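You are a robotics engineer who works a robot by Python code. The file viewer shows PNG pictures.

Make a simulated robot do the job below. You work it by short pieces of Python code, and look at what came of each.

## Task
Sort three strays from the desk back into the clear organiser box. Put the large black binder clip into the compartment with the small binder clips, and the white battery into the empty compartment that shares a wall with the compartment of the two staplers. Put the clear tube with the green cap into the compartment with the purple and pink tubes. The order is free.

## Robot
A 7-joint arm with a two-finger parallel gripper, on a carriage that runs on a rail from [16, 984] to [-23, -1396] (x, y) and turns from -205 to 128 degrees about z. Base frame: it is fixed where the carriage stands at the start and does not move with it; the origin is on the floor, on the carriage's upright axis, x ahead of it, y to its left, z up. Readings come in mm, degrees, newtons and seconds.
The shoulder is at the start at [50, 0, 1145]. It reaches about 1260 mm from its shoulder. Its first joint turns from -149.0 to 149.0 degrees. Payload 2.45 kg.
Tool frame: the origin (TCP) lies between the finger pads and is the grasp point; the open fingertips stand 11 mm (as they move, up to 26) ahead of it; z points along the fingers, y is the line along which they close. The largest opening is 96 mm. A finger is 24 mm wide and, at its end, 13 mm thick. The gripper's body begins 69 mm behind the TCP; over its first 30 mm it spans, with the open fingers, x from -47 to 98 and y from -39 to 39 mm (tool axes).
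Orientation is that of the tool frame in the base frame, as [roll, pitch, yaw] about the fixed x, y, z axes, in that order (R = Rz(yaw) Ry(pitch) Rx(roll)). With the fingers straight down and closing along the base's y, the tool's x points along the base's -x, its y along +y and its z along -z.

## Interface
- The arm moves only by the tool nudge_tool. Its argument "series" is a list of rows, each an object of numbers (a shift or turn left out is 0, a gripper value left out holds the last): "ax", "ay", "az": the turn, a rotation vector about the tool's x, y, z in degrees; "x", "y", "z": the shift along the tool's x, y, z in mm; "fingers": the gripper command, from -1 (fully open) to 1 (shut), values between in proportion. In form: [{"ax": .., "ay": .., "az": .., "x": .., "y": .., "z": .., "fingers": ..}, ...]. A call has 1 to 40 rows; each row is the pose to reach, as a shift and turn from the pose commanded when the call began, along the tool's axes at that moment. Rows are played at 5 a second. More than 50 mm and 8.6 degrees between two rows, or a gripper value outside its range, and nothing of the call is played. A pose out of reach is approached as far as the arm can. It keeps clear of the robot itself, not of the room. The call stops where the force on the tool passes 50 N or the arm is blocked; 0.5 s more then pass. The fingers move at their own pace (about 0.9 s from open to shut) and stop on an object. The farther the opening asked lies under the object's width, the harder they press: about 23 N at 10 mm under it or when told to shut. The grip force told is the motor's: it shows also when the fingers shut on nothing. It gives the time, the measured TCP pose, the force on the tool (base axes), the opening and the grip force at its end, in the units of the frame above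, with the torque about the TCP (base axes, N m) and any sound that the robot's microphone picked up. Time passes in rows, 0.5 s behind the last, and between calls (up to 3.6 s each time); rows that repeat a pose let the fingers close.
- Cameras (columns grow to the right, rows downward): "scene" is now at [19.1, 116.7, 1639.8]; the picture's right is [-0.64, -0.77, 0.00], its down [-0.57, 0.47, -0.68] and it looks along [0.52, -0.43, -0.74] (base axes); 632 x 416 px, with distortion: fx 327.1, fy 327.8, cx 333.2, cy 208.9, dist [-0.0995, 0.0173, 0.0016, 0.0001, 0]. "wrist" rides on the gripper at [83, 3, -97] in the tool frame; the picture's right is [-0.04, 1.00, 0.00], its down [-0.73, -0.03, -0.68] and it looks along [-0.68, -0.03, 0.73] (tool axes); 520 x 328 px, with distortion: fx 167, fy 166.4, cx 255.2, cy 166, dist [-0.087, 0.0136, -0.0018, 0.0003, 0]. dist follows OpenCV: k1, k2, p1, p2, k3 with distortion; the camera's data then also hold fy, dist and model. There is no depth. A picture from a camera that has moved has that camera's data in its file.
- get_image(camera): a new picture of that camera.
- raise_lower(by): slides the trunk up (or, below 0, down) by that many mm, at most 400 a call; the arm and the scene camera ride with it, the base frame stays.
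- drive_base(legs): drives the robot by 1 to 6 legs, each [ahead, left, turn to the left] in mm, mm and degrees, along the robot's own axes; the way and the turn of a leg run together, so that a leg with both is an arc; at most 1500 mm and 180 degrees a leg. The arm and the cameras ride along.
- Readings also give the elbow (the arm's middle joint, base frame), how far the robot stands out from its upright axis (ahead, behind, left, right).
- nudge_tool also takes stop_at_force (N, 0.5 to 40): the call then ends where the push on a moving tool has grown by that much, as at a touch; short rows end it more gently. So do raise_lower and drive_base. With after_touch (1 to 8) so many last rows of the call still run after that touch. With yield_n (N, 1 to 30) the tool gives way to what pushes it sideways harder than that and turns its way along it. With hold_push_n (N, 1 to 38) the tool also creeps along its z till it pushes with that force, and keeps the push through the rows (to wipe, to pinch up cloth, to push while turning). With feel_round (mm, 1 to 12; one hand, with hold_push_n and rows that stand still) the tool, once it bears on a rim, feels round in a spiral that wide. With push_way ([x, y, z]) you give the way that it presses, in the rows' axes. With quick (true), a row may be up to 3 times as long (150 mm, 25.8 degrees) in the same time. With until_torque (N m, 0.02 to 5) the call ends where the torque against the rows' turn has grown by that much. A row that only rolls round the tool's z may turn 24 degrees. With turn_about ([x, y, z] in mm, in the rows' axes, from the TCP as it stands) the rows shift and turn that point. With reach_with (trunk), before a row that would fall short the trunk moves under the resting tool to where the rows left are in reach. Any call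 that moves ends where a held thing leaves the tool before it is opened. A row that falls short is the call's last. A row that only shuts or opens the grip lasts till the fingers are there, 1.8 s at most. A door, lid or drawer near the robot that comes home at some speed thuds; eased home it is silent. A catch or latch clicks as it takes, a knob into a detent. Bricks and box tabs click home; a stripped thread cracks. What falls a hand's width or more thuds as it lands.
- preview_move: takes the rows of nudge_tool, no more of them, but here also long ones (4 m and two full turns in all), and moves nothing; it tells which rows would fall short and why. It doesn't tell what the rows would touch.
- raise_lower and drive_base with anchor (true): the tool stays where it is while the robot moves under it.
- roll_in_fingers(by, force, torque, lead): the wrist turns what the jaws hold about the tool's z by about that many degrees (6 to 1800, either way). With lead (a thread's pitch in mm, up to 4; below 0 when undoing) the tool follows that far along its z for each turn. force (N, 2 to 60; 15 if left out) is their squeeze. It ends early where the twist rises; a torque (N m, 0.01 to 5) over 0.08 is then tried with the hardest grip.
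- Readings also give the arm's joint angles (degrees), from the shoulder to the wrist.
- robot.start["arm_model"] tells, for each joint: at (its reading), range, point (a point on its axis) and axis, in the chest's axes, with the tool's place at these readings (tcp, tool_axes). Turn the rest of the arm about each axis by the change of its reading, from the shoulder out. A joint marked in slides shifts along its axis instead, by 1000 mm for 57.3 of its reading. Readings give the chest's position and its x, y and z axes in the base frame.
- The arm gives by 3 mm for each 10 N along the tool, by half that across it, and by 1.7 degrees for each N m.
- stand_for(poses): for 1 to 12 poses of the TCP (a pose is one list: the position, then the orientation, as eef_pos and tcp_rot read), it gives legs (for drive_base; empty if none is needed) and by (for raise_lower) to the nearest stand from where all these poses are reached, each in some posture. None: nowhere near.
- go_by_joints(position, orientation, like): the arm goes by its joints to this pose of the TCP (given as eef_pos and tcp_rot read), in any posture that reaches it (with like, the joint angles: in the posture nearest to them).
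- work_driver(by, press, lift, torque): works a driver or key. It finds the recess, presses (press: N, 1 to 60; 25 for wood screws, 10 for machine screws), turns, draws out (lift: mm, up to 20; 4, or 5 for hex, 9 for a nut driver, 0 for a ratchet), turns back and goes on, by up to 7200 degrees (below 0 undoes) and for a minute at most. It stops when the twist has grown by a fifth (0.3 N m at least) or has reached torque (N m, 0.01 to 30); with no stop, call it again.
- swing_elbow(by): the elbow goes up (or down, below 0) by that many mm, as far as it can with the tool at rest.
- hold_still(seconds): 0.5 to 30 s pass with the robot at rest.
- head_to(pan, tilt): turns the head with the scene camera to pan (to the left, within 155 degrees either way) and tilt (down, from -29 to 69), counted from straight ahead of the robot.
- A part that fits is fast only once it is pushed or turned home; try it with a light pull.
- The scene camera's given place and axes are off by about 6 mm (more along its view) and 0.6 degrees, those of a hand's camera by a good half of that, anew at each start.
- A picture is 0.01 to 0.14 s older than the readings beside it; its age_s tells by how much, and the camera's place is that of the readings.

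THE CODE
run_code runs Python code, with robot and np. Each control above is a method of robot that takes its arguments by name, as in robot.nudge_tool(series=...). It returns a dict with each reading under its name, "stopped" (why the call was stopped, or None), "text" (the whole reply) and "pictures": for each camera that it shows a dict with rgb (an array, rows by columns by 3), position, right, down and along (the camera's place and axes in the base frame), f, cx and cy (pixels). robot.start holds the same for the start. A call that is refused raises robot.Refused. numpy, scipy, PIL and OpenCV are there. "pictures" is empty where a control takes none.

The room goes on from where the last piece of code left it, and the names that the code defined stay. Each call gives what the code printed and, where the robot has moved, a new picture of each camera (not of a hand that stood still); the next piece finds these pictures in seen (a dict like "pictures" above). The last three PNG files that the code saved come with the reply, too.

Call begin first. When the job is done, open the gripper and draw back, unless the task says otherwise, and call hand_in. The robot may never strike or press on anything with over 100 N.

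Request:
begin()

```text
The code runs in /workdir/runs/start0.
time_s: 0.0
eef_pos: [185.4, -895.8, 1086.1]
tcp_rot: [-180.0, -0.1, 180.0]
ft_force: [0.2, -0.8, 0.3]
torque: [0.0, 0.02, 0.01]
width: 96.0
grip_force: 0.1
joint angles: [81.4, 99.9, 11.7, 14.6, 0.0, -99.9, -81.4]
elbow: [169.9, -798.2, 1286.0]
trunk travel left (down, up): [-650.0, 60.0]
robot x, y, heading: [2.5, 2.1, 0.1]
stands out: [232.0, 219.0, 1196.0, 1608.0]
chest position: [-0.3, -0.2, 1145.0]
chest axes: [[1.0, 0.0, 0.0], [0.0, 1.0, 0.0], [0.0, 0.0, 1.0]]
head pan, tilt: [-39.8, 47.3]
at 0 s; pictures: scene, wrist
```

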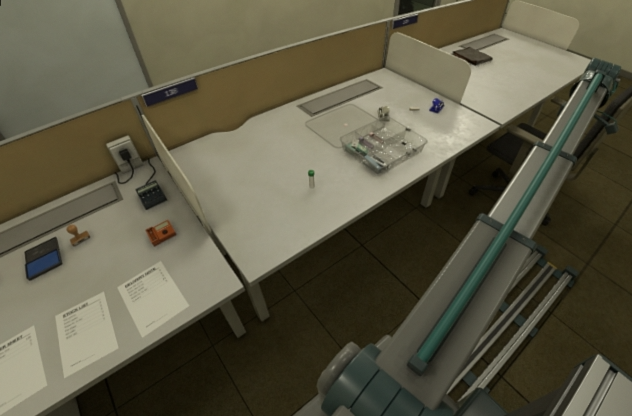

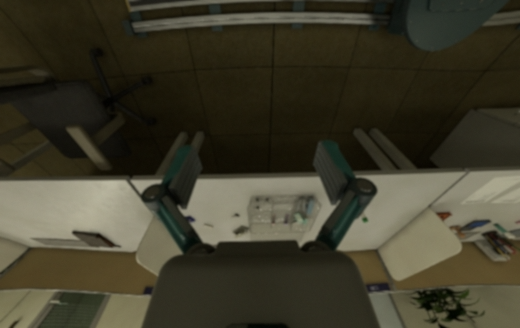

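```python
import numpy as np, cv2
from PIL import Image
s=robot.start
for k,v in s.items():
    if k not in('pictures',): print(k, v)
for c,p in s['pictures'].items():
    print(c,{k:(v if k!='rgb' else v.shape) for k,v in p.items()})
def save(name,rgb,box=None,scale=3):
    im=Image.fromarray(np.asarray(rgb).astype(np.uint8))
    if box: im=im.crop(box)
    im=im.resize((int(im.width*scale),int(im.height*scale)),Image.BICUBIC)
    im.save(name)
save('a.png',s['pictures']['scene']['rgb'],(280,70,480,210),6)
save('b.png',s['pictures']['wrist']['rgb'],(160,160,400,280),5)
```

```text
stopped None
text time_s: 0.0
eef_pos: [185.4, -895.8, 1086.1]
tcp_rot: [-180.0, -0.1, 180.0]
ft_force: [0.2, -0.8, 0.3]
torque: [0.0, 0.02, 0.01]
width: 96.0
grip_force: 0.1
joint angles: [81.4, 99.9, 11.7, 14.6, 0.0, -99.9, -81.4]
elbow: [169.9, -798.2, 1286.0]
trunk travel left (down, up): [-650.0, 60.0]
robot x, y, heading: [2.5, 2.1, 0.1]
stands out: [232.0, 219.0, 1196.0, 1608.0]
chest position: [-0.3, -0.2, 1145.0]
chest axes: [[1.0, 0.0, 0.0], [0.0, 1.0, 0.0], [0.0, 0.0, 1.0]]
head pan, tilt: [-39.8, 47.3]
time_s 0.0
eef_pos [185.4, -895.8, 1086.1]
tcp_rot [-180.0, -0.1, 180.0]
ft_force [0.2, -0.8, 0.3]
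torque [0.0, 0.02, 0.01]
width 96.0
grip_force 0.1
joint angles [81.4, 99.9, 11.7, 14.6, 0.0, -99.9, -81.4]
elbow [169.9, -798.2, 1286.0]
trunk travel left (down, up) [-650.0, 60.0]
robot x, y, heading [2.5, 2.1, 0.1]
stands out [232.0, 219.0, 1196.0, 1608.0]
chest position [-0.3, -0.2, 1145.0]
chest axes [[1.0, 0.0, 0.0], [0.0, 1.0, 0.0], [0.0, 0.0, 1.0]]
head pan, tilt [-39.8, 47.3]
arm_model {'at': [81.44, 99.92, 11.69, 14.56, 0.0, -99.92, -81.44], 'range': [[-147.0, 147.0], [38.0, 138.0], [0.0, 17.0], [0.0, 17.0], [-164.0, 164.0], [-115.0, 115.0], [-172.0, 172.0]], 'point': [[50.0, 0.0, -130.0], [50.0, 0.0, 0.0], [129.8, -530.0, 93.7], [170.0, -797.1, 140.9], [170.0, -797.1, 140.9], [184.7, -894.5, 158.1], [184.7, -894.5, 93.1]], 'axis': [[0.0, 0.0, -1.0], [-0.9889, -0.1489, 0.0], [0.1467, -0.9741, 0.1722], [0.1467, -0.9741, 0.1722], [0.1467, -0.9741, 0.1722], [-0.9889, -0.1489, 0.0001], [-0.0001, 0.0, -1.0]], 'slides': [False, False, True, True, False, False, False], 'tcp': [184.7, -894.5, -58.5], 'tool_axes': [[-1.0, 0.0, 0.0001], [0.0, 1.0, 0.0], [-0.0001, 0.0, -1.0]]}
scene {'position': array([  19.1,  116.7, 1639.8]), 'right': array([-0.6395, -0.7688,  0.    ]), 'down': array([-0.5651,  0.4701, -0.678 ]), 'along': array([ 0.5213, -0.4336, -0.7351]), 'f': 327.1, 'cx': 333.2, 'cy': 208.9, 'fy': 327.8, 'dist': array([-0.0995,  0.0173,  0.0016,  0.0001,  0.    ]), 'model': 'radial', 'age_s': 0.038, 'rgb': (416, 632, 3)}
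wrist {'position': array([ 101.2, -891.3, 1182.4]), 'right': array([4.080e-02, 9.992e-01, 2.000e-04]), 'down': array([ 0.7332, -0.0301,  0.6793]), 'along': array([ 0.6787, -0.0276, -0.7339]), 'f': 167.0, 'cx': 255.2, 'cy': 166.0, 'fy': 166.4, 'dist': array([-0.087 ,  0.0136, -0.0018,  0.0003,  0.    ]), 'model': 'radial', 'age_s': 0.043, 'rgb': (328, 520, 3)}
at 0 s; pictures: a.png, b.png
```

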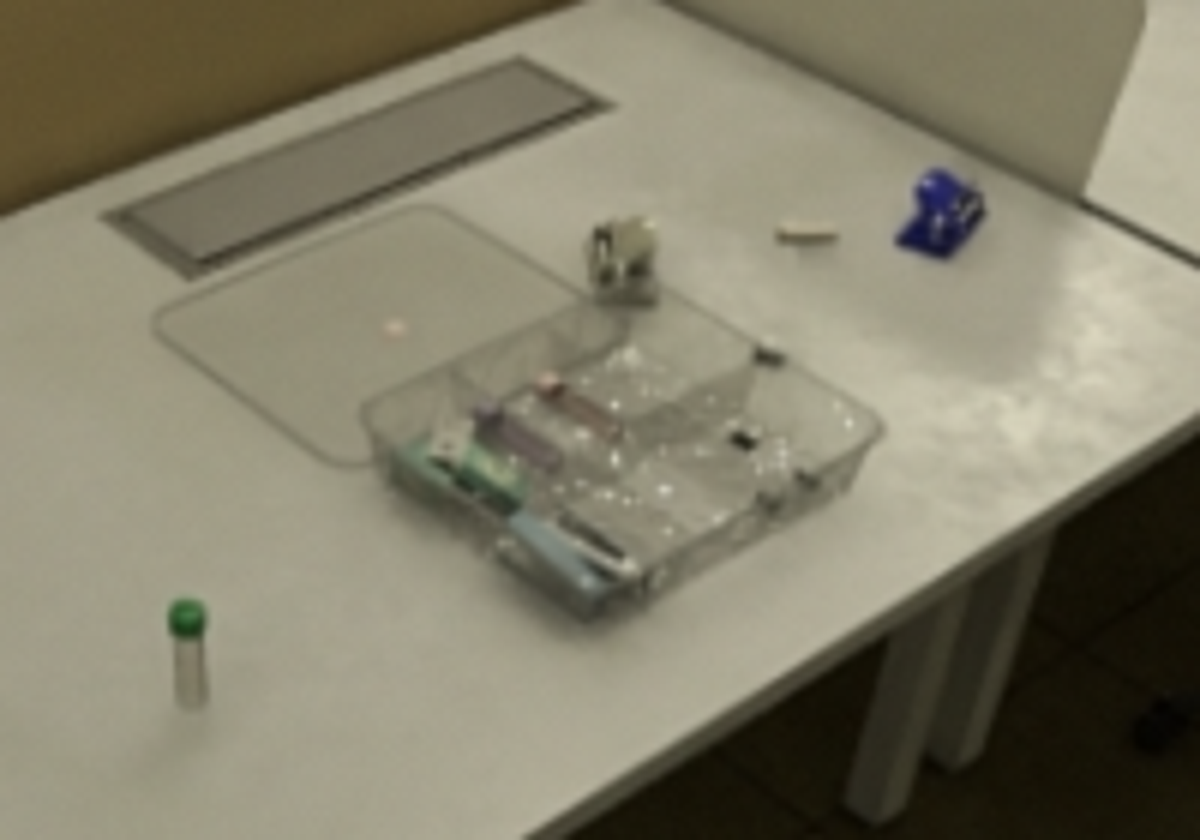

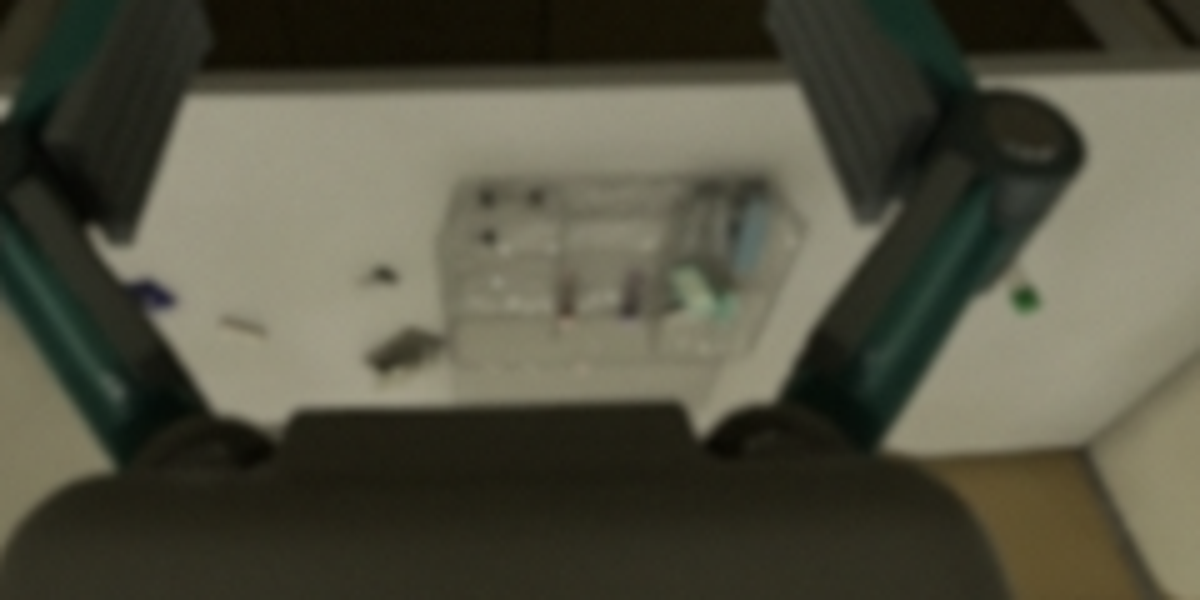

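```python
from scipy.spatial.transform import Rotation as Rot
def K_of(p): return np.array([[p['f'],0,p['cx']],[0,p.get('fy',p['f']),p['cy']],[0,0,1.]])
def Rc(p): return np.array([p['right'],p['down'],p['along']],float)
def ray(p,u,v):
    n=cv2.undistortPointsIter(np.array([[[u,v]]],float),K_of(p),np.array(p['dist'],float),None,None,(cv2.TERM_CRITERIA_COUNT|cv2.TERM_CRITERIA_EPS,100,1e-9))[0,0]
    d=Rc(p).T@np.array([n[0],n[1],1.]); return np.array(p['position'],float),d/np.linalg.norm(d)
def onz(p,u,v,z):
    o,d=ray(p,u,v); return o+d*(z-o[2])/d[2]
def proj(p,P):
    P=np.atleast_2d(np.array(P,float)); c=(P-p['position'])@Rc(p).T
    uv,_=cv2.projectPoints(c,np.zeros(3),np.zeros(3),K_of(p),np.array(p['dist'],float)); return uv[:,0]
def tri(obs):
    A=np.zeros((3,3));b=np.zeros(3);rs=[]
    for p,u,v in obs:
        o,d=ray(p,u,v);M=np.eye(3)-np.outer(d,d);A+=M;b+=M@o;rs.append((o,M))
    X=np.linalg.solve(A,b); return X,[round(float(np.linalg.norm(M@(X-o))),1) for o,M in rs]
np.set_printoptions(precision=1,suppress=True)
S0=s['pictures']['scene'];W0=s['pictures']['wrist']
def a(u,v): return (S0,280+u/6-.5,70+v/6-.5)
def b(u,v): return (W0,160+u/5-.5,160+v/5-.5)
print('cap',tri([a(187,615),b(1025,297)]))
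print('batt',tri([a(808,235),b(243,324)]))
print('clip',tri([a(768,355),b(383,273)]))
print('small',tri([a(742,438),b(488,236)]))
print('pinkcap',tri([a(548,385),b(567,313)]))
for uv in [(250,283),(500,130),(148,120),(207,228),(388,37),(470,65)]:
    print(uv,onz(S0,*uv,740))
```

```text
cap (array([ 797.8, -420.6,  817.5]), [5.3, 5.3])
batt (array([  916.6, -1178.4,   756.6]), [4.9, 4.9])
clip (array([  819.2, -1014.9,   753.2]), [3.5, 3.5])
small (array([ 754.4, -910.3,  755.8]), [3.5, 3.5])
pinkcap (array([ 888.9, -834.5,  763.7]), [4.5, 4.5])
(250, 283) [582.  -13.3 740. ]
(500, 130) [  536. -1403.   740.]
(148, 120) [1773.7  -70.8  740. ]
(207, 228) [876.5  -4.9 740. ]
(388, 37) [ 1775.4 -1895.6   740. ]
(470, 65) [ 1080.5 -1963.1   740. ]
at 0 s; pictures: none, as the robot has not moved
```

```python
last={'r':s}
def Rof(rpy): return Rot.from_euler('xyz',rpy,degrees=True).as_matrix()
def rpy_of(R): return Rot.from_matrix(R).as_euler('xyz',degrees=True)
def pose():
    r=last['r']; return np.array(r['eef_pos'],float),Rof(r['tcp_rot'])
def brief(r):
    last['r']=r
    print('pos',r['eef_pos'],'rot',r['tcp_rot'],'F',r['ft_force'],'T',r['torque'],'w',r['width'],'gf',r['grip_force'],'stop',r['stopped'],'j',r['joint angles'])
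    for l in r['text'].split('\n'):
        if any(w in l.lower() for w in('sound','heard','short','thud','click','left the','slip')) and 'trunk travel' not in l: print('  !!',l)
    return r
R0=np.diag([-1.,1,-1])
def Rdown(yaw=0,tilt=0):
    # yaw about base z from the standard down pose; tilt>0 swings the fingers toward tool -x (away from camera side)
    return Rot.from_euler('z',yaw,degrees=True).as_matrix()@R0@Rot.from_euler('y',-tilt,degrees=True).as_matrix()
def rows_to(wps,step=35,astep=6,fingers=None,start=None):
    p0,Ra=start if start else pose()
    rows=[];pp,Rp=p0,Ra
    for P,R in wps:
        P=np.array(P,float); R=Rp if R is None else R
        rv=Rot.from_matrix(Rp.T@R).as_rotvec()
        n=max(1,int(np.ceil(np.linalg.norm(P-pp)/step)),int(np.ceil(np.degrees(np.linalg.norm(rv))/astep)))
        for i in range(1,n+1):
            t=i/n; Pi=pp+(P-pp)*t; Ri=Rp@Rot.from_rotvec(rv*t).as_matrix()
            d=Ra.T@(Pi-p0); w=np.degrees(Rot.from_matrix(Ra.T@Ri).as_rotvec())
            row=dict(x=float(d[0]),y=float(d[1]),z=float(d[2]),ax=float(w[0]),ay=float(w[1]),az=float(w[2]))
            if fingers is not None: row['fingers']=float(fingers)
            rows.append(row)
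        pp,Rp=P,R
    return rows
def goto(P,R=None,step=35,astep=6,fingers=None,settle=1,**kw):
    rows=rows_to([(P,R)],step,astep,fingers)
    rows=rows+[rows[-1]]*settle
    assert len(rows)<=40,len(rows)
    return brief(robot.nudge_tool(series=rows,**kw))
r=goto([600,-300,1110],Rdown(0))
r=brief(robot.drive_base(legs=[[0,-600,0]]))
print(r['text'])
```

```text
pos [597.9, -298.3, 1112.4] rot [-179.9, -0.2, 180.0] F [-0.3, 1.3, -0.7] T [0.02, 0.03, -0.01] w 96.0 gf 0.2 stop None j [28.4, 106.4, 4.3, 6.7, -0.2, -106.5, -28.5]
pos [593.0, -877.8, 1113.5] rot [179.9, 0.0, -179.3] F [-0.5, 0.2, 0.0] T [-0.02, 0.0, 0.01] w 96.0 gf 0.1 stop None j [28.5, 106.4, 4.3, 6.7, 0.0, -106.4, -28.5]
time_s: 8.2
eef_pos: [593.0, -877.8, 1113.5]
tcp_rot: [179.9, 0.0, -179.3]
ft_force: [-0.5, 0.2, 0.0]
torque: [-0.02, 0.0, 0.01]
width: 96.0
grip_force: 0.1
joint angles: [28.5, 106.4, 4.3, 6.7, 0.0, -106.4, -28.5]
elbow: [510.8, -835.6, 1300.5]
trunk travel left (down, up): [-650.0, 60.0]
robot x, y, heading: [-10.3, -591.9, 0.8]
stands out: [648.0, 218.0, 1787.0, 1020.0]
chest position: [-10.0, -589.8, 1144.6]
chest axes: [[0.9999, 0.0146, 0.0003], [-0.0146, 0.9999, -0.0005], [-0.0003, 0.0005, 1.0]]
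head pan, tilt: [-39.7, 47.3]
at 8 s; pictures: scene, wrist
```

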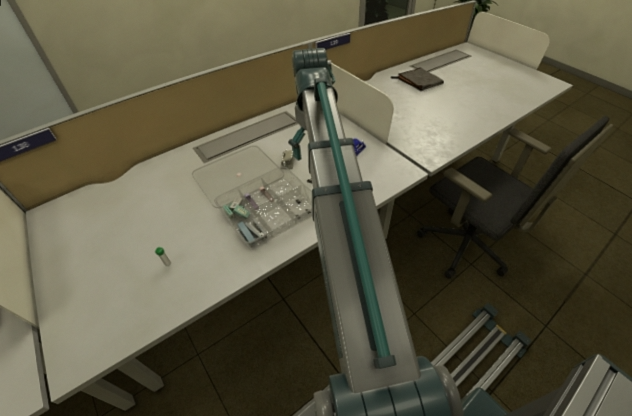

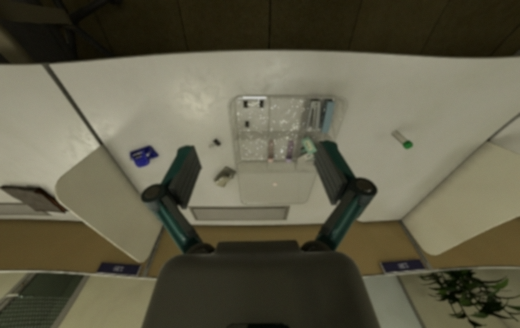

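```python
V={}
V['s1']=seen['scene'];V['w1']=seen['wrist']
r=goto([800,-830,930],Rdown(0,-15))
V['w2']=robot.get_image(camera='wrist')['pictures']['wrist']
print(V['w2']['position'],V['w2']['along'])
save('a.png',V['w2']['rgb'],(130,0,390,240),4.5)
```

```text
pos [799.5, -832.0, 929.2] rot [179.8, -15.0, -179.9] F [0.2, -0.6, 0.0] T [-0.01, 0.02, -0.01] w 96.0 gf 0.1 stop None j [17.5, 89.5, 10.1, 12.3, -4.2, -103.9, -17.1]
[ 742.8 -829.7 1043.7] [ 0.5 -0.  -0.9]
at 11 s; pictures: scene, wrist, a.png
```

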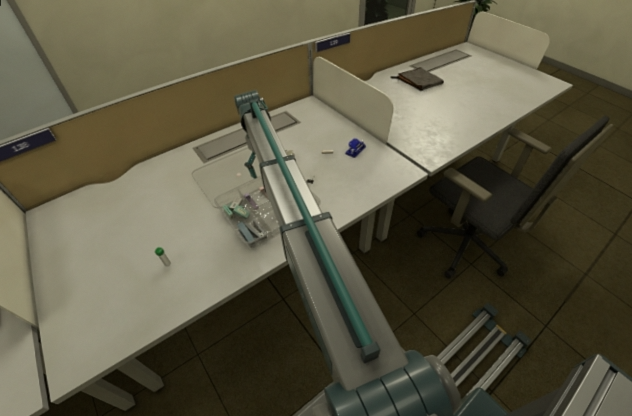

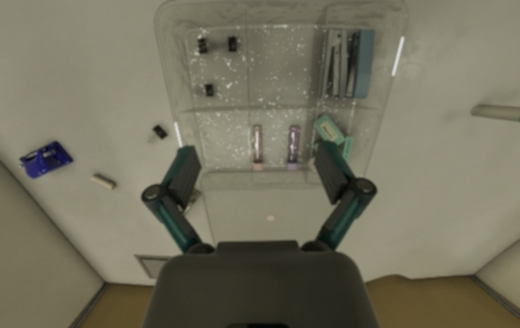

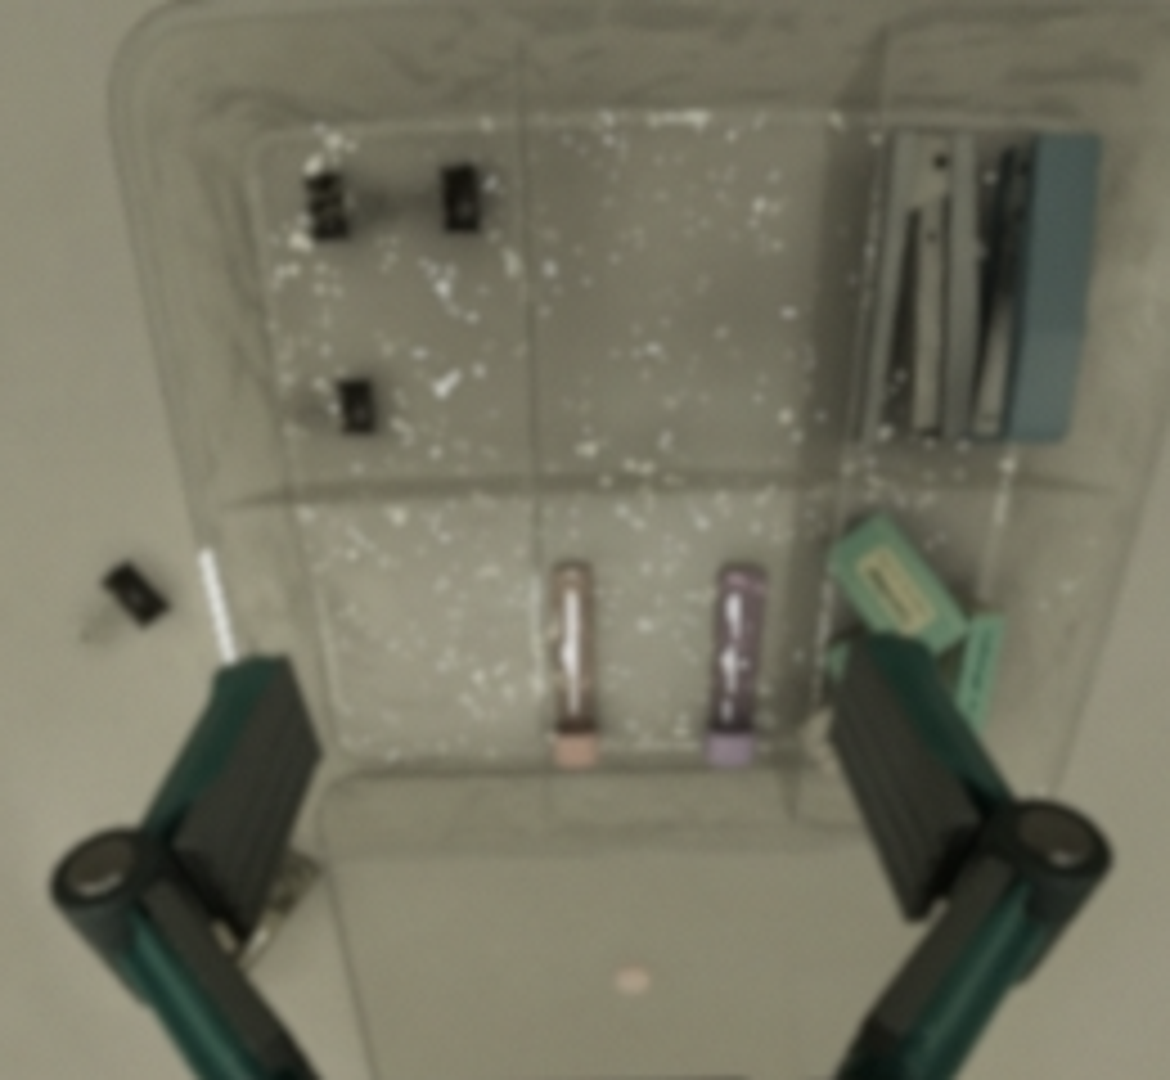

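```python
r=goto([870,-1050,900],Rdown(0,-15))
V['w3']=robot.get_image(camera='wrist')['pictures']['wrist']
save('a.png',V['w3']['rgb'],(100,0,400,240),4)
```

```text
pos [872.9, -1050.7, 900.7] rot [-179.7, -15.0, 179.8] F [0.4, 0.4, 0.6] T [0.0, -0.03, -0.03] w 96.0 gf 0.0 stop None j [28.2, 88.0, 14.4, 16.5, -7.2, -101.2, -27.9]
at 12 s; pictures: scene, wrist, a.png
```

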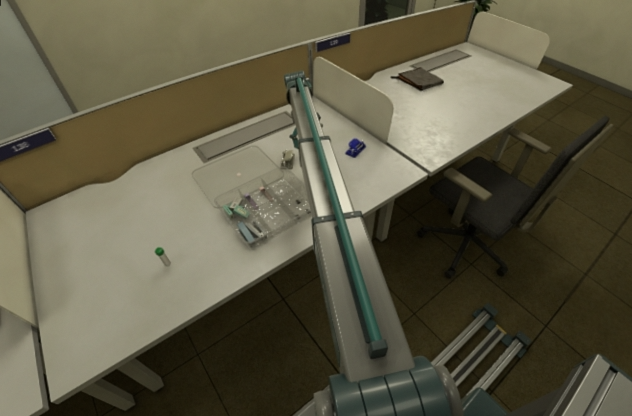

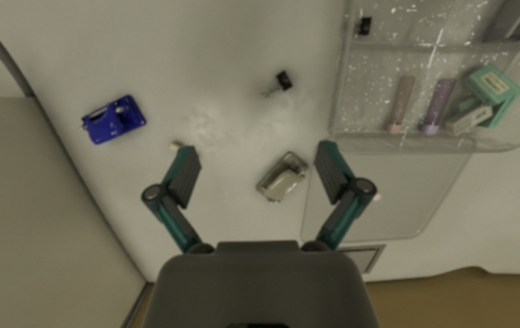

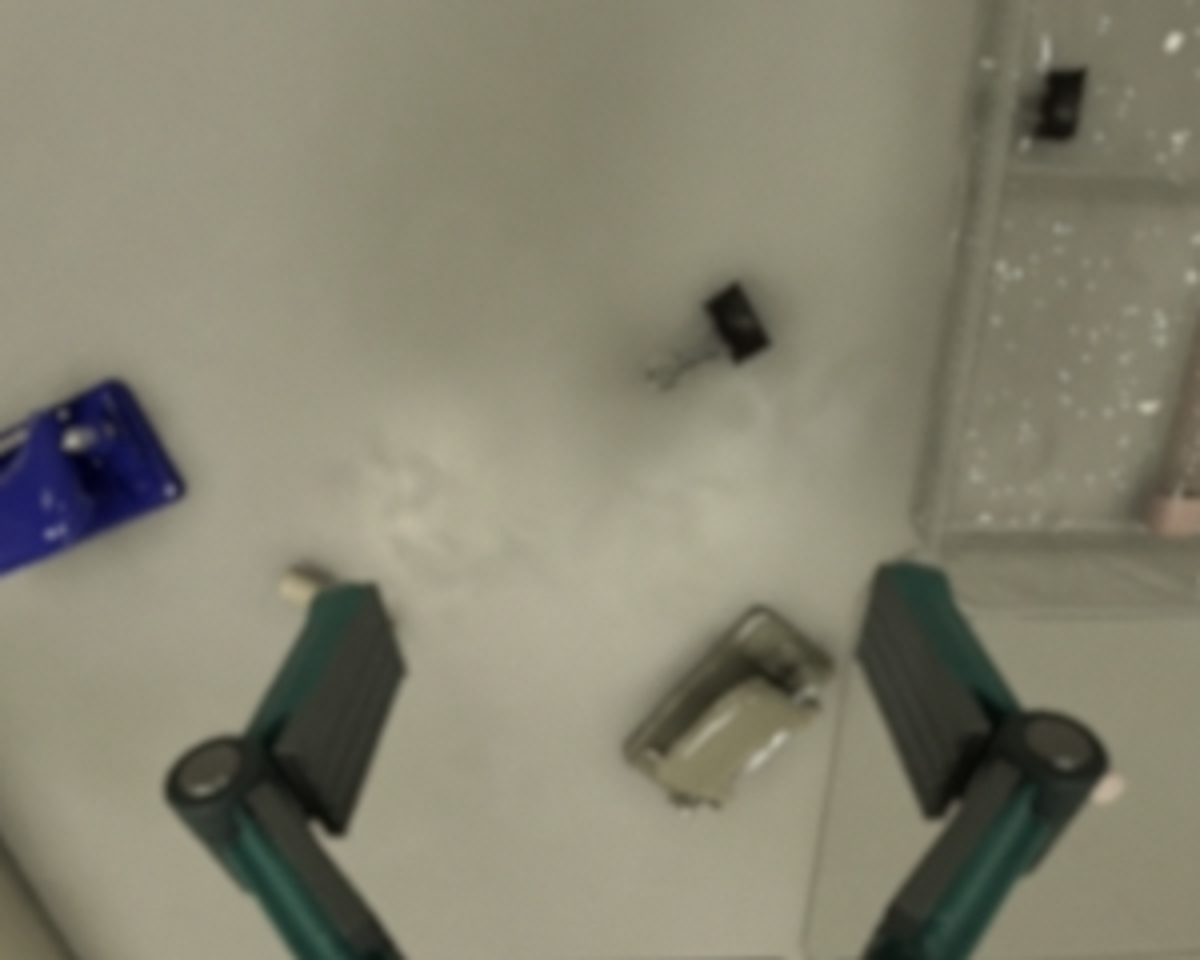

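```python
def w2(u,v): return (V['w2'],130+(u+.5)/4.5-.5,(v+.5)/4.5-.5)
def w3(u,v): return (V['w3'],100+(u+.5)/4-.5,(v+.5)/4-.5)
print('clip',tri([w2(135,594),w3(738,322)]))
print('small',tri([w2(356,405),w3(1062,104)]))
print('dot on lid',tri([w2(632,980),w3(1108,788)]))
print('pinkcap',tri([w2(576,750),w3(1178,515)]))
def ortho(p,z,xr,yr,res=0.5,name=None,grid=20,gain=True,marks=()):
    # picture: up=+x, left=+y
    xs=np.arange(xr[1],xr[0],-res); ys=np.arange(yr[1],yr[0],-res)
    X,Y=np.meshgrid(xs,ys,indexing='ij'); P=np.stack([X.ravel(),Y.ravel(),np.full(X.size,z)],1)
    c=(P-p['position'])@Rc(p).T; x=c[:,0]/c[:,2]; y=c[:,1]/c[:,2]; r2=x*x+y*y
    k1,k2,p1,p2,k3=p['dist']; f=1+k1*r2+k2*r2*r2+k3*r2**3
    xd=x*f+2*p1*x*y+p2*(r2+2*x*x); yd=y*f+p1*(r2+2*y*y)+2*p2*x*y
    u=(p['f']*xd+p['cx']).reshape(X.shape).astype(np.float32); v=(p.get('fy',p['f'])*yd+p['cy']).reshape(X.shape).astype(np.float32)
    u[c[:,2].reshape(X.shape)<=0]=-10
    im=cv2.remap(np.asarray(p['rgb']).astype(np.uint8),u,v,cv2.INTER_CUBIC)
    if gain:
        hi=np.percentile(im,99); im=np.clip(im.astype(float)*235/hi,0,255).astype(np.uint8)
    im=np.ascontiguousarray(im)
    for gx in np.arange(np.ceil(xr[0]/grid)*grid,xr[1],grid):
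        r_=int(round((xr[1]-gx)/res)); cv2.putText(im,str(int(gx)),(2,r_+4),0,.4,(255,255,0),1)
        for gy in np.arange(np.ceil(yr[0]/grid)*grid,yr[1],grid):
            c_=int(round((yr[1]-gy)/res)); cv2.circle(im,(c_,r_),1,(255,0,0),-1)
    for gy in np.arange(np.ceil(yr[0]/grid)*grid,yr[1],grid):
        c_=int(round((yr[1]-gy)/res)); cv2.putText(im,str(int(-gy)),(c_-14,12),0,.4,(255,255,0),1)
    for m in marks: cv2.drawMarker(im,(int(round((yr[1]-m[1])/res)),int(round((xr[1]-m[0])/res))),(0,255,255),cv2.MARKER_CROSS,12,1)
    if name: Image.fromarray(im).save(name)
    return im
ortho(V['w2'],750,(660,1000),(-1060,-640),0.4,'a.png');
ortho(V['w3'],750,(740,1060),(-1260,-800),0.4,'b.png');
```

```text
clip (array([  817.7, -1009.6,   755. ]), [0.1, 0.1])
small (array([ 753.1, -906.7,  757.1]), [0.1, 0.1])
dot on lid (array([1035.4, -808.2,  752.5]), [0.4, 0.4])
pinkcap (array([ 888.3, -833.4,  766.8]), [0.8, 0.8])
at 12 s; pictures: a.png, b.png
```

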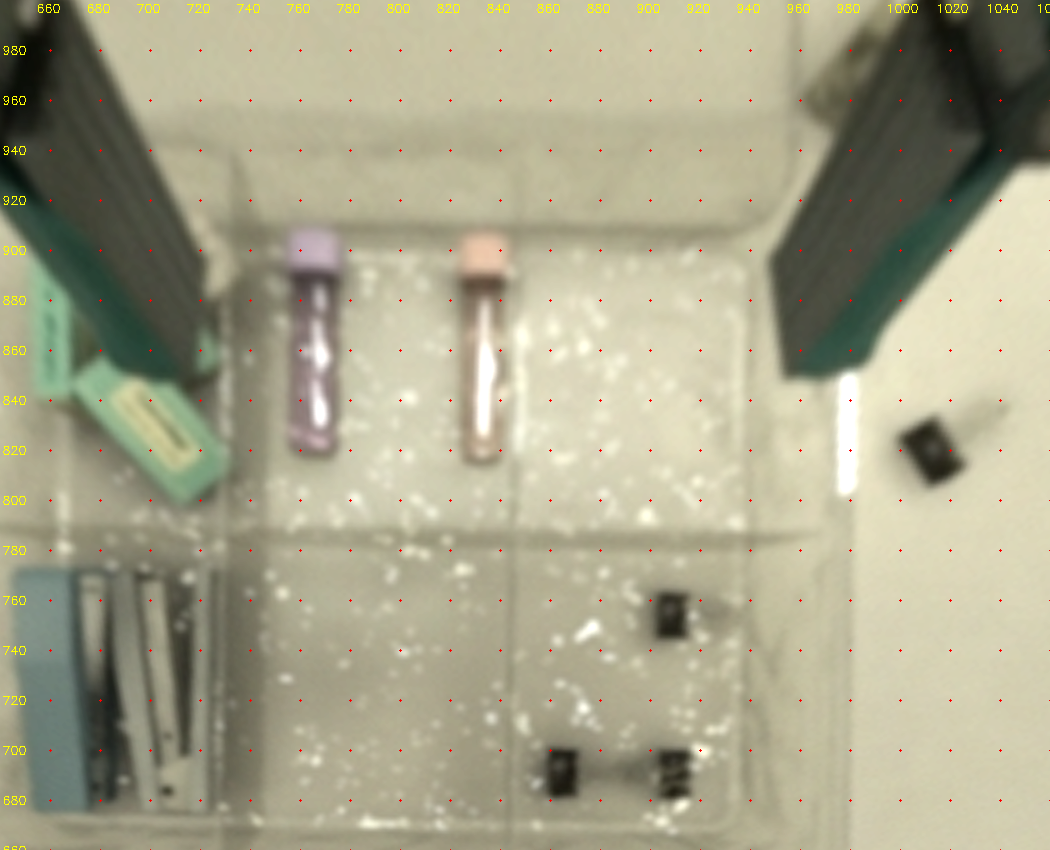

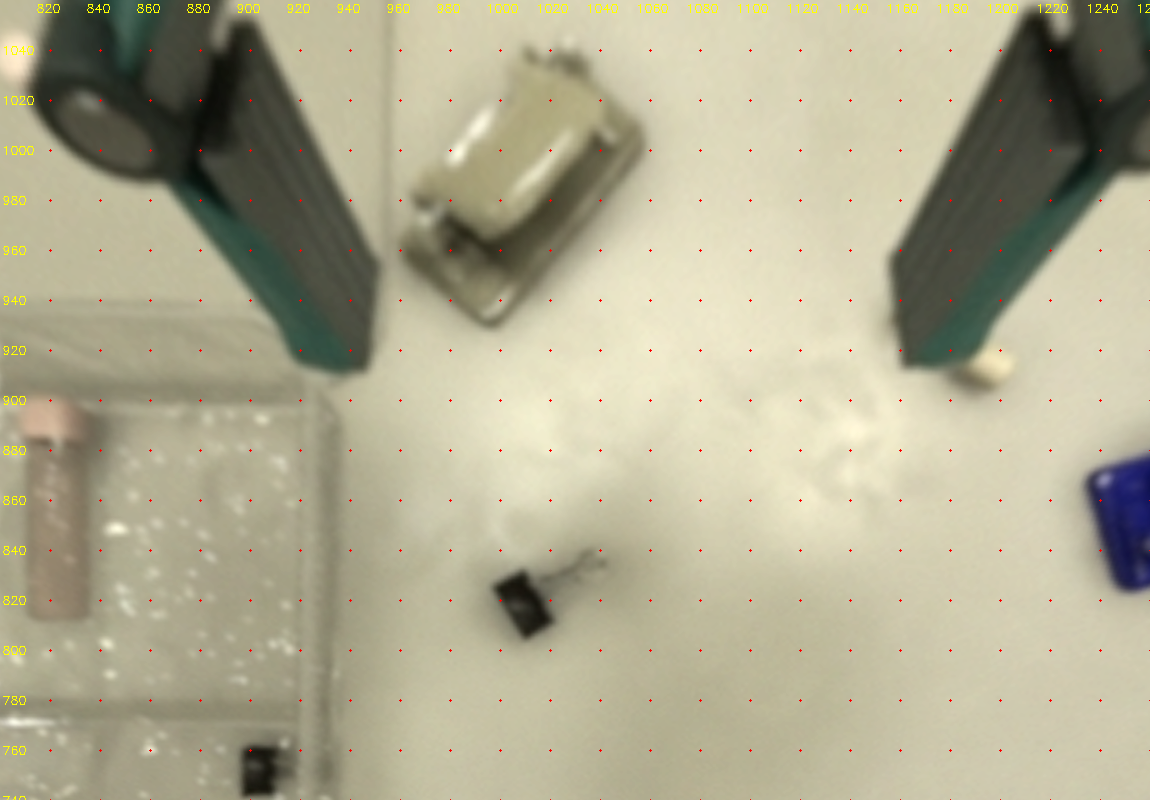

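```python
def grip(f,n=4,**kw): return brief(robot.nudge_tool(series=[dict(fingers=float(f))]*n,**kw))
def f_of(w): return 1-2*w/96.
def wimg(): return robot.get_image(camera='wrist')['pictures']['wrist']
def simg(): return robot.get_image(camera='scene')['pictures']['scene']
G={}
G[96]=wimg()
for w in (45,25,14):
    r=grip(f_of(w)); G[w]=wimg()
ims=[np.asarray(G[w]['rgb'])[110:290,120:400] for w in (96,45,25,14)]
im=np.vstack([np.hstack(ims[:2]),np.hstack(ims[2:])])
save('a.png',np.clip(im*1.6,0,255),None,2.5)
P,R=pose(); p=G[14]
print((R.T@(p['position']-P)), np.round(Rc(p)@R,3).tolist())
```

```text
pos [872.9, -1051.1, 900.6] rot [-179.6, -15.0, 179.9] F [0.9, -0.2, 0.6] T [0.05, -0.01, 0.01] w 44.9 gf 0.1 stop None j [28.2, 88.0, 14.4, 16.5, -7.3, -101.1, -27.9]
pos [872.9, -1051.1, 900.6] rot [-179.6, -15.0, 179.9] F [0.3, 0.6, 0.0] T [0.01, 0.01, -0.01] w 24.9 gf 0.0 stop None j [28.2, 88.0, 14.4, 16.5, -7.3, -101.1, -27.9]
pos [872.9, -1051.1, 900.6] rot [-179.6, -15.0, 179.9] F [-0.2, -1.1, 0.0] T [-0.04, 0.01, 0.01] w 13.7 gf 0.1 stop None j [28.2, 88.0, 14.4, 16.5, -7.3, -101.1, -27.9]
[ 84.7   3.8 -97. ] [[-0.04, 0.999, -0.0], [-0.733, -0.029, -0.68], [-0.679, -0.027, 0.734]]
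at 17 s; pictures: scene, wrist, a.png
```

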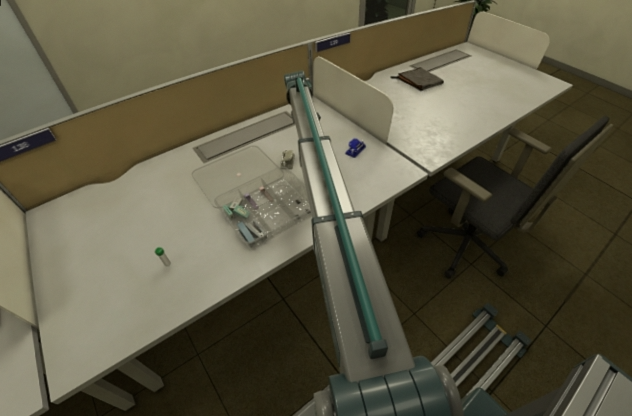

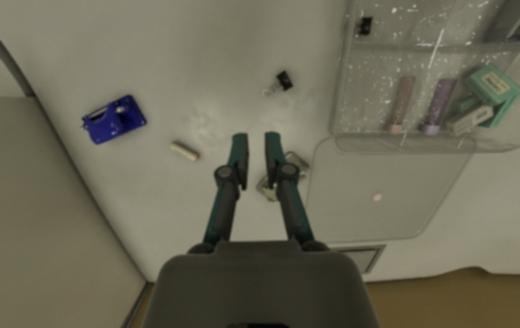

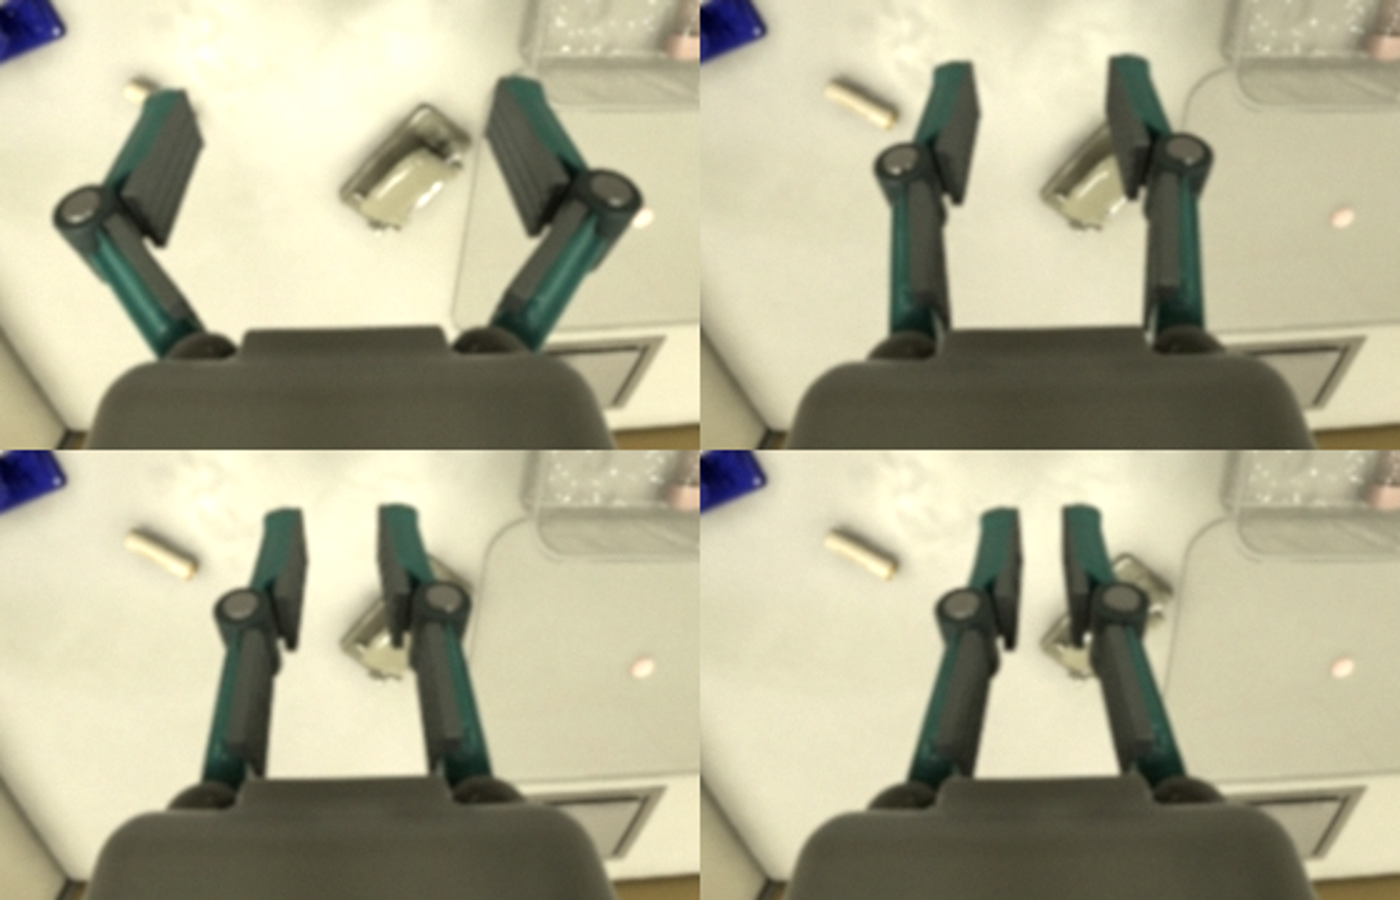

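```python
def toolray(p,u,v,P,R):
    o,d=ray(p,u,v); return R.T@(o-P),R.T@d
def onx(p,u,v,x):
    o,d=toolray(p,u,v,*pose()); return o+d*(x-o[0])/d[0]
def g(u,v): return 120+(u+.5)/2.5-.5,110+(v+.5)/2.5-.5
D={96:[(183,90),(503,79),(80,206),(610,187),(52,212),(643,200)],45:[(272,63),(411,58),(199,160),(487,150),(174,163),(514,155)],25:[(302,59),(380,56),(240,154),(445,148),(214,160),(470,152)],14:[(318,59),(363,56),(260,155),(424,148),(235,160),(448,152)]}
for w,l in D.items():
    print(w,[onx(G[w],*g(*uv),12 if i<2 else 15) for i,uv in enumerate(l)])
V['w4']=G[14]
ortho(V['w4'],756,(780,980),(-1240,-980),0.25,'a.png');
ortho(V['w2'],756,(780,980),(-1240,-980),0.25,'b.png');
```

```text
96 [array([ 12. , -46.6,   6.4]), array([12. , 50.9,  6.6]), array([ 15. , -56.6, -41. ]), array([ 15. ,  60.8, -39.6]), array([ 15. , -62.7, -42.7]), array([ 15. ,  66.4, -43.6])]
45 [array([ 12. , -20.9,  20. ]), array([12. , 24.4, 20.1]), array([ 15. , -32.7, -27.2]), array([ 15. ,  36.3, -26.5]), array([ 15. , -38.7, -28. ]), array([ 15. ,  42.2, -28.5])]
25 [array([ 12. , -11.2,  21.7]), array([12. , 14.4, 21.9]), array([ 15. , -22.9, -25.4]), array([ 15. ,  26.5, -25.4]), array([ 15. , -28.9, -27.3]), array([ 15. ,  32.1, -27. ])]
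14 [array([12. , -5.9, 21.4]), array([12. ,  8.9, 22.3]), array([ 15. , -17.9, -26. ]), array([ 15. ,  21.4, -25.2]), array([ 15. , -23.8, -27.5]), array([ 15. ,  26.9, -26.8])]
at 17 s; pictures: a.png, b.png
```

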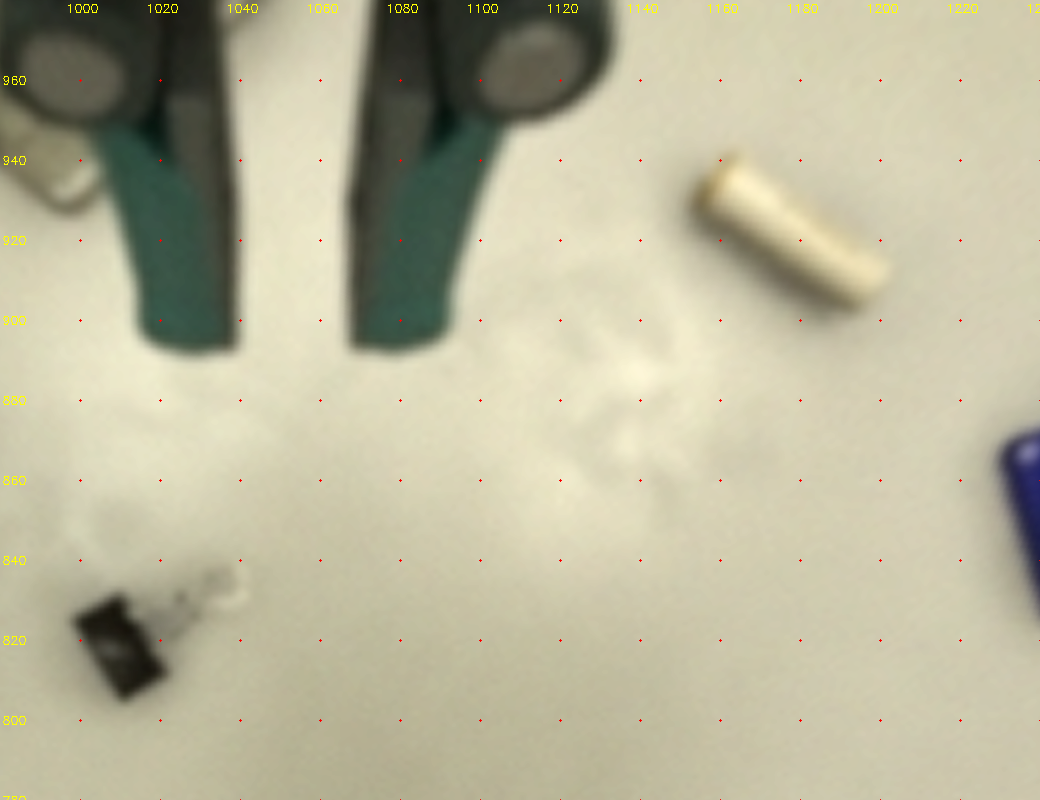

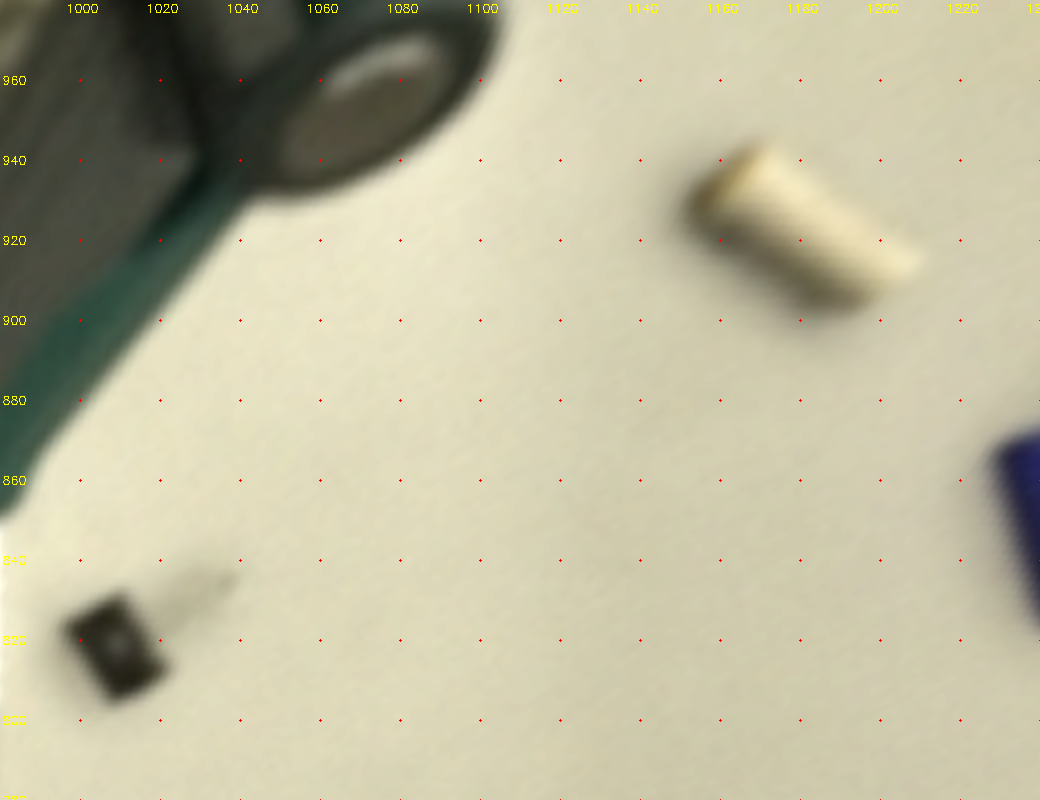

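```python
r=goto([820,-800,930],Rdown(-30,0))
r=brief(robot.drive_base(legs=[[0,-230,0]])); print(r['robot x, y, heading'])
r=goto([818,-1009,860],Rdown(-60,0),fingers=f_of(45),settle=2)
V['c1']=wimg()
ortho(V['c1'],755,(740,900),(-1090,-910),0.2,'a.png',marks=[(818,-1009)]);
```

```text
pos [816.5, -799.1, 931.5] rot [-179.8, 0.0, 150.1] F [-0.2, -0.2, -0.5] T [0.02, 0.0, -0.01] w 13.7 gf 0.1 stop None j [15.8, 90.2, 8.9, 10.8, -0.2, -90.3, 14.9]
pos [813.1, -1022.1, 931.7] rot [-180.0, -0.1, 150.0] F [0.4, 0.3, 0.7] T [-0.01, 0.03, 0.02] w 13.7 gf 0.0 stop None j [15.9, 90.2, 8.9, 10.8, 0.0, -90.3, 14.9]
[-13.7, -812.0, 0.8]
pos [817.4, -1009.5, 857.7] rot [-179.8, -0.1, 120.1] F [0.5, 0.2, -0.1] T [0.03, -0.01, 0.02] w 44.9 gf 0.1 stop None j [14.9, 85.1, 9.0, 10.9, 0.0, -85.2, 45.8]
at 23 s; pictures: scene, wrist, a.png
```

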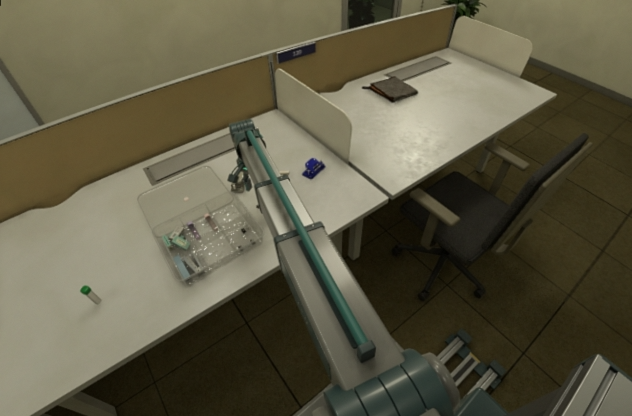

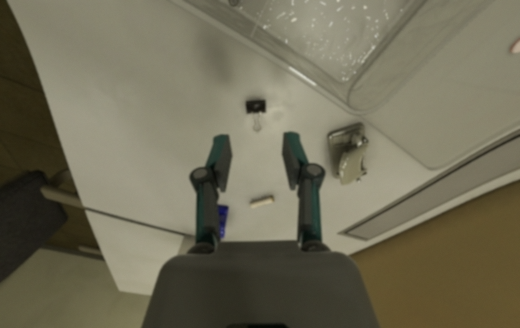

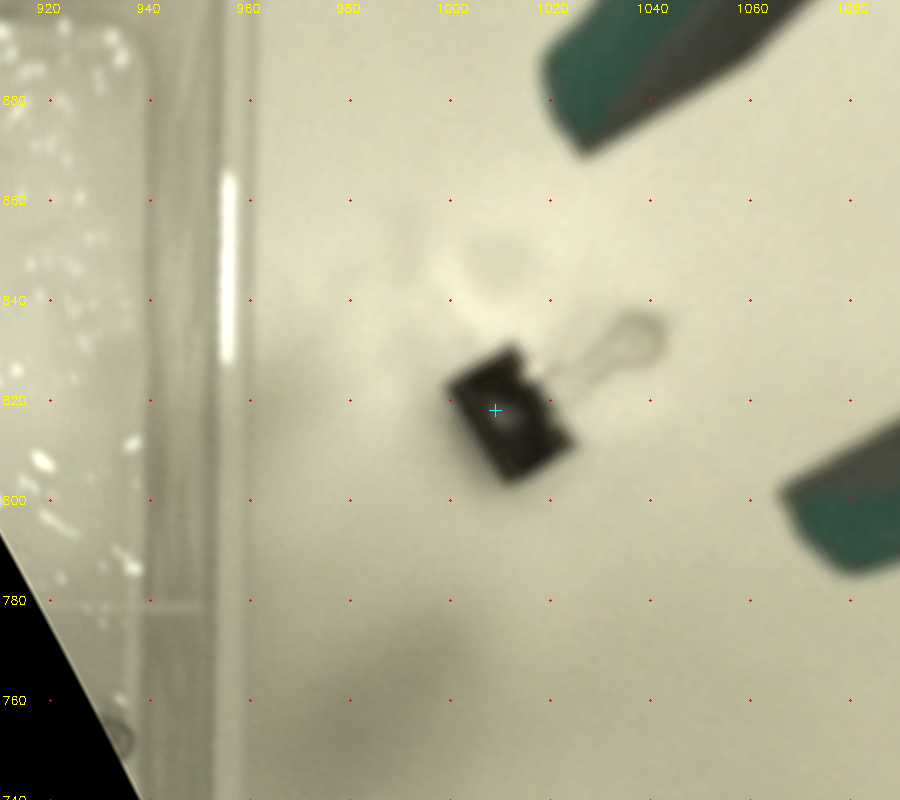

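```python
r=goto([817,-1012,803],Rdown(-58,0),step=20,settle=2)
V['c2']=wimg()
ortho(V['c2'],755,(760,880),(-1070,-950),0.15,'a.png',marks=[(817,-1012)]);
save('b.png',np.clip(V['c2']['rgb']*1.4,0,255),(190,90,330,200),7)
```

```text
pos [816.1, -1010.5, 806.0] rot [180.0, 0.1, 121.9] F [0.1, 0.1, -0.3] T [-0.03, 0.0, -0.02] w 44.9 gf 0.1 stop None j [14.9, 81.3, 9.2, 11.1, -0.1, -81.2, 44.0]
at 24 s; pictures: scene, wrist, a.png, b.png
```

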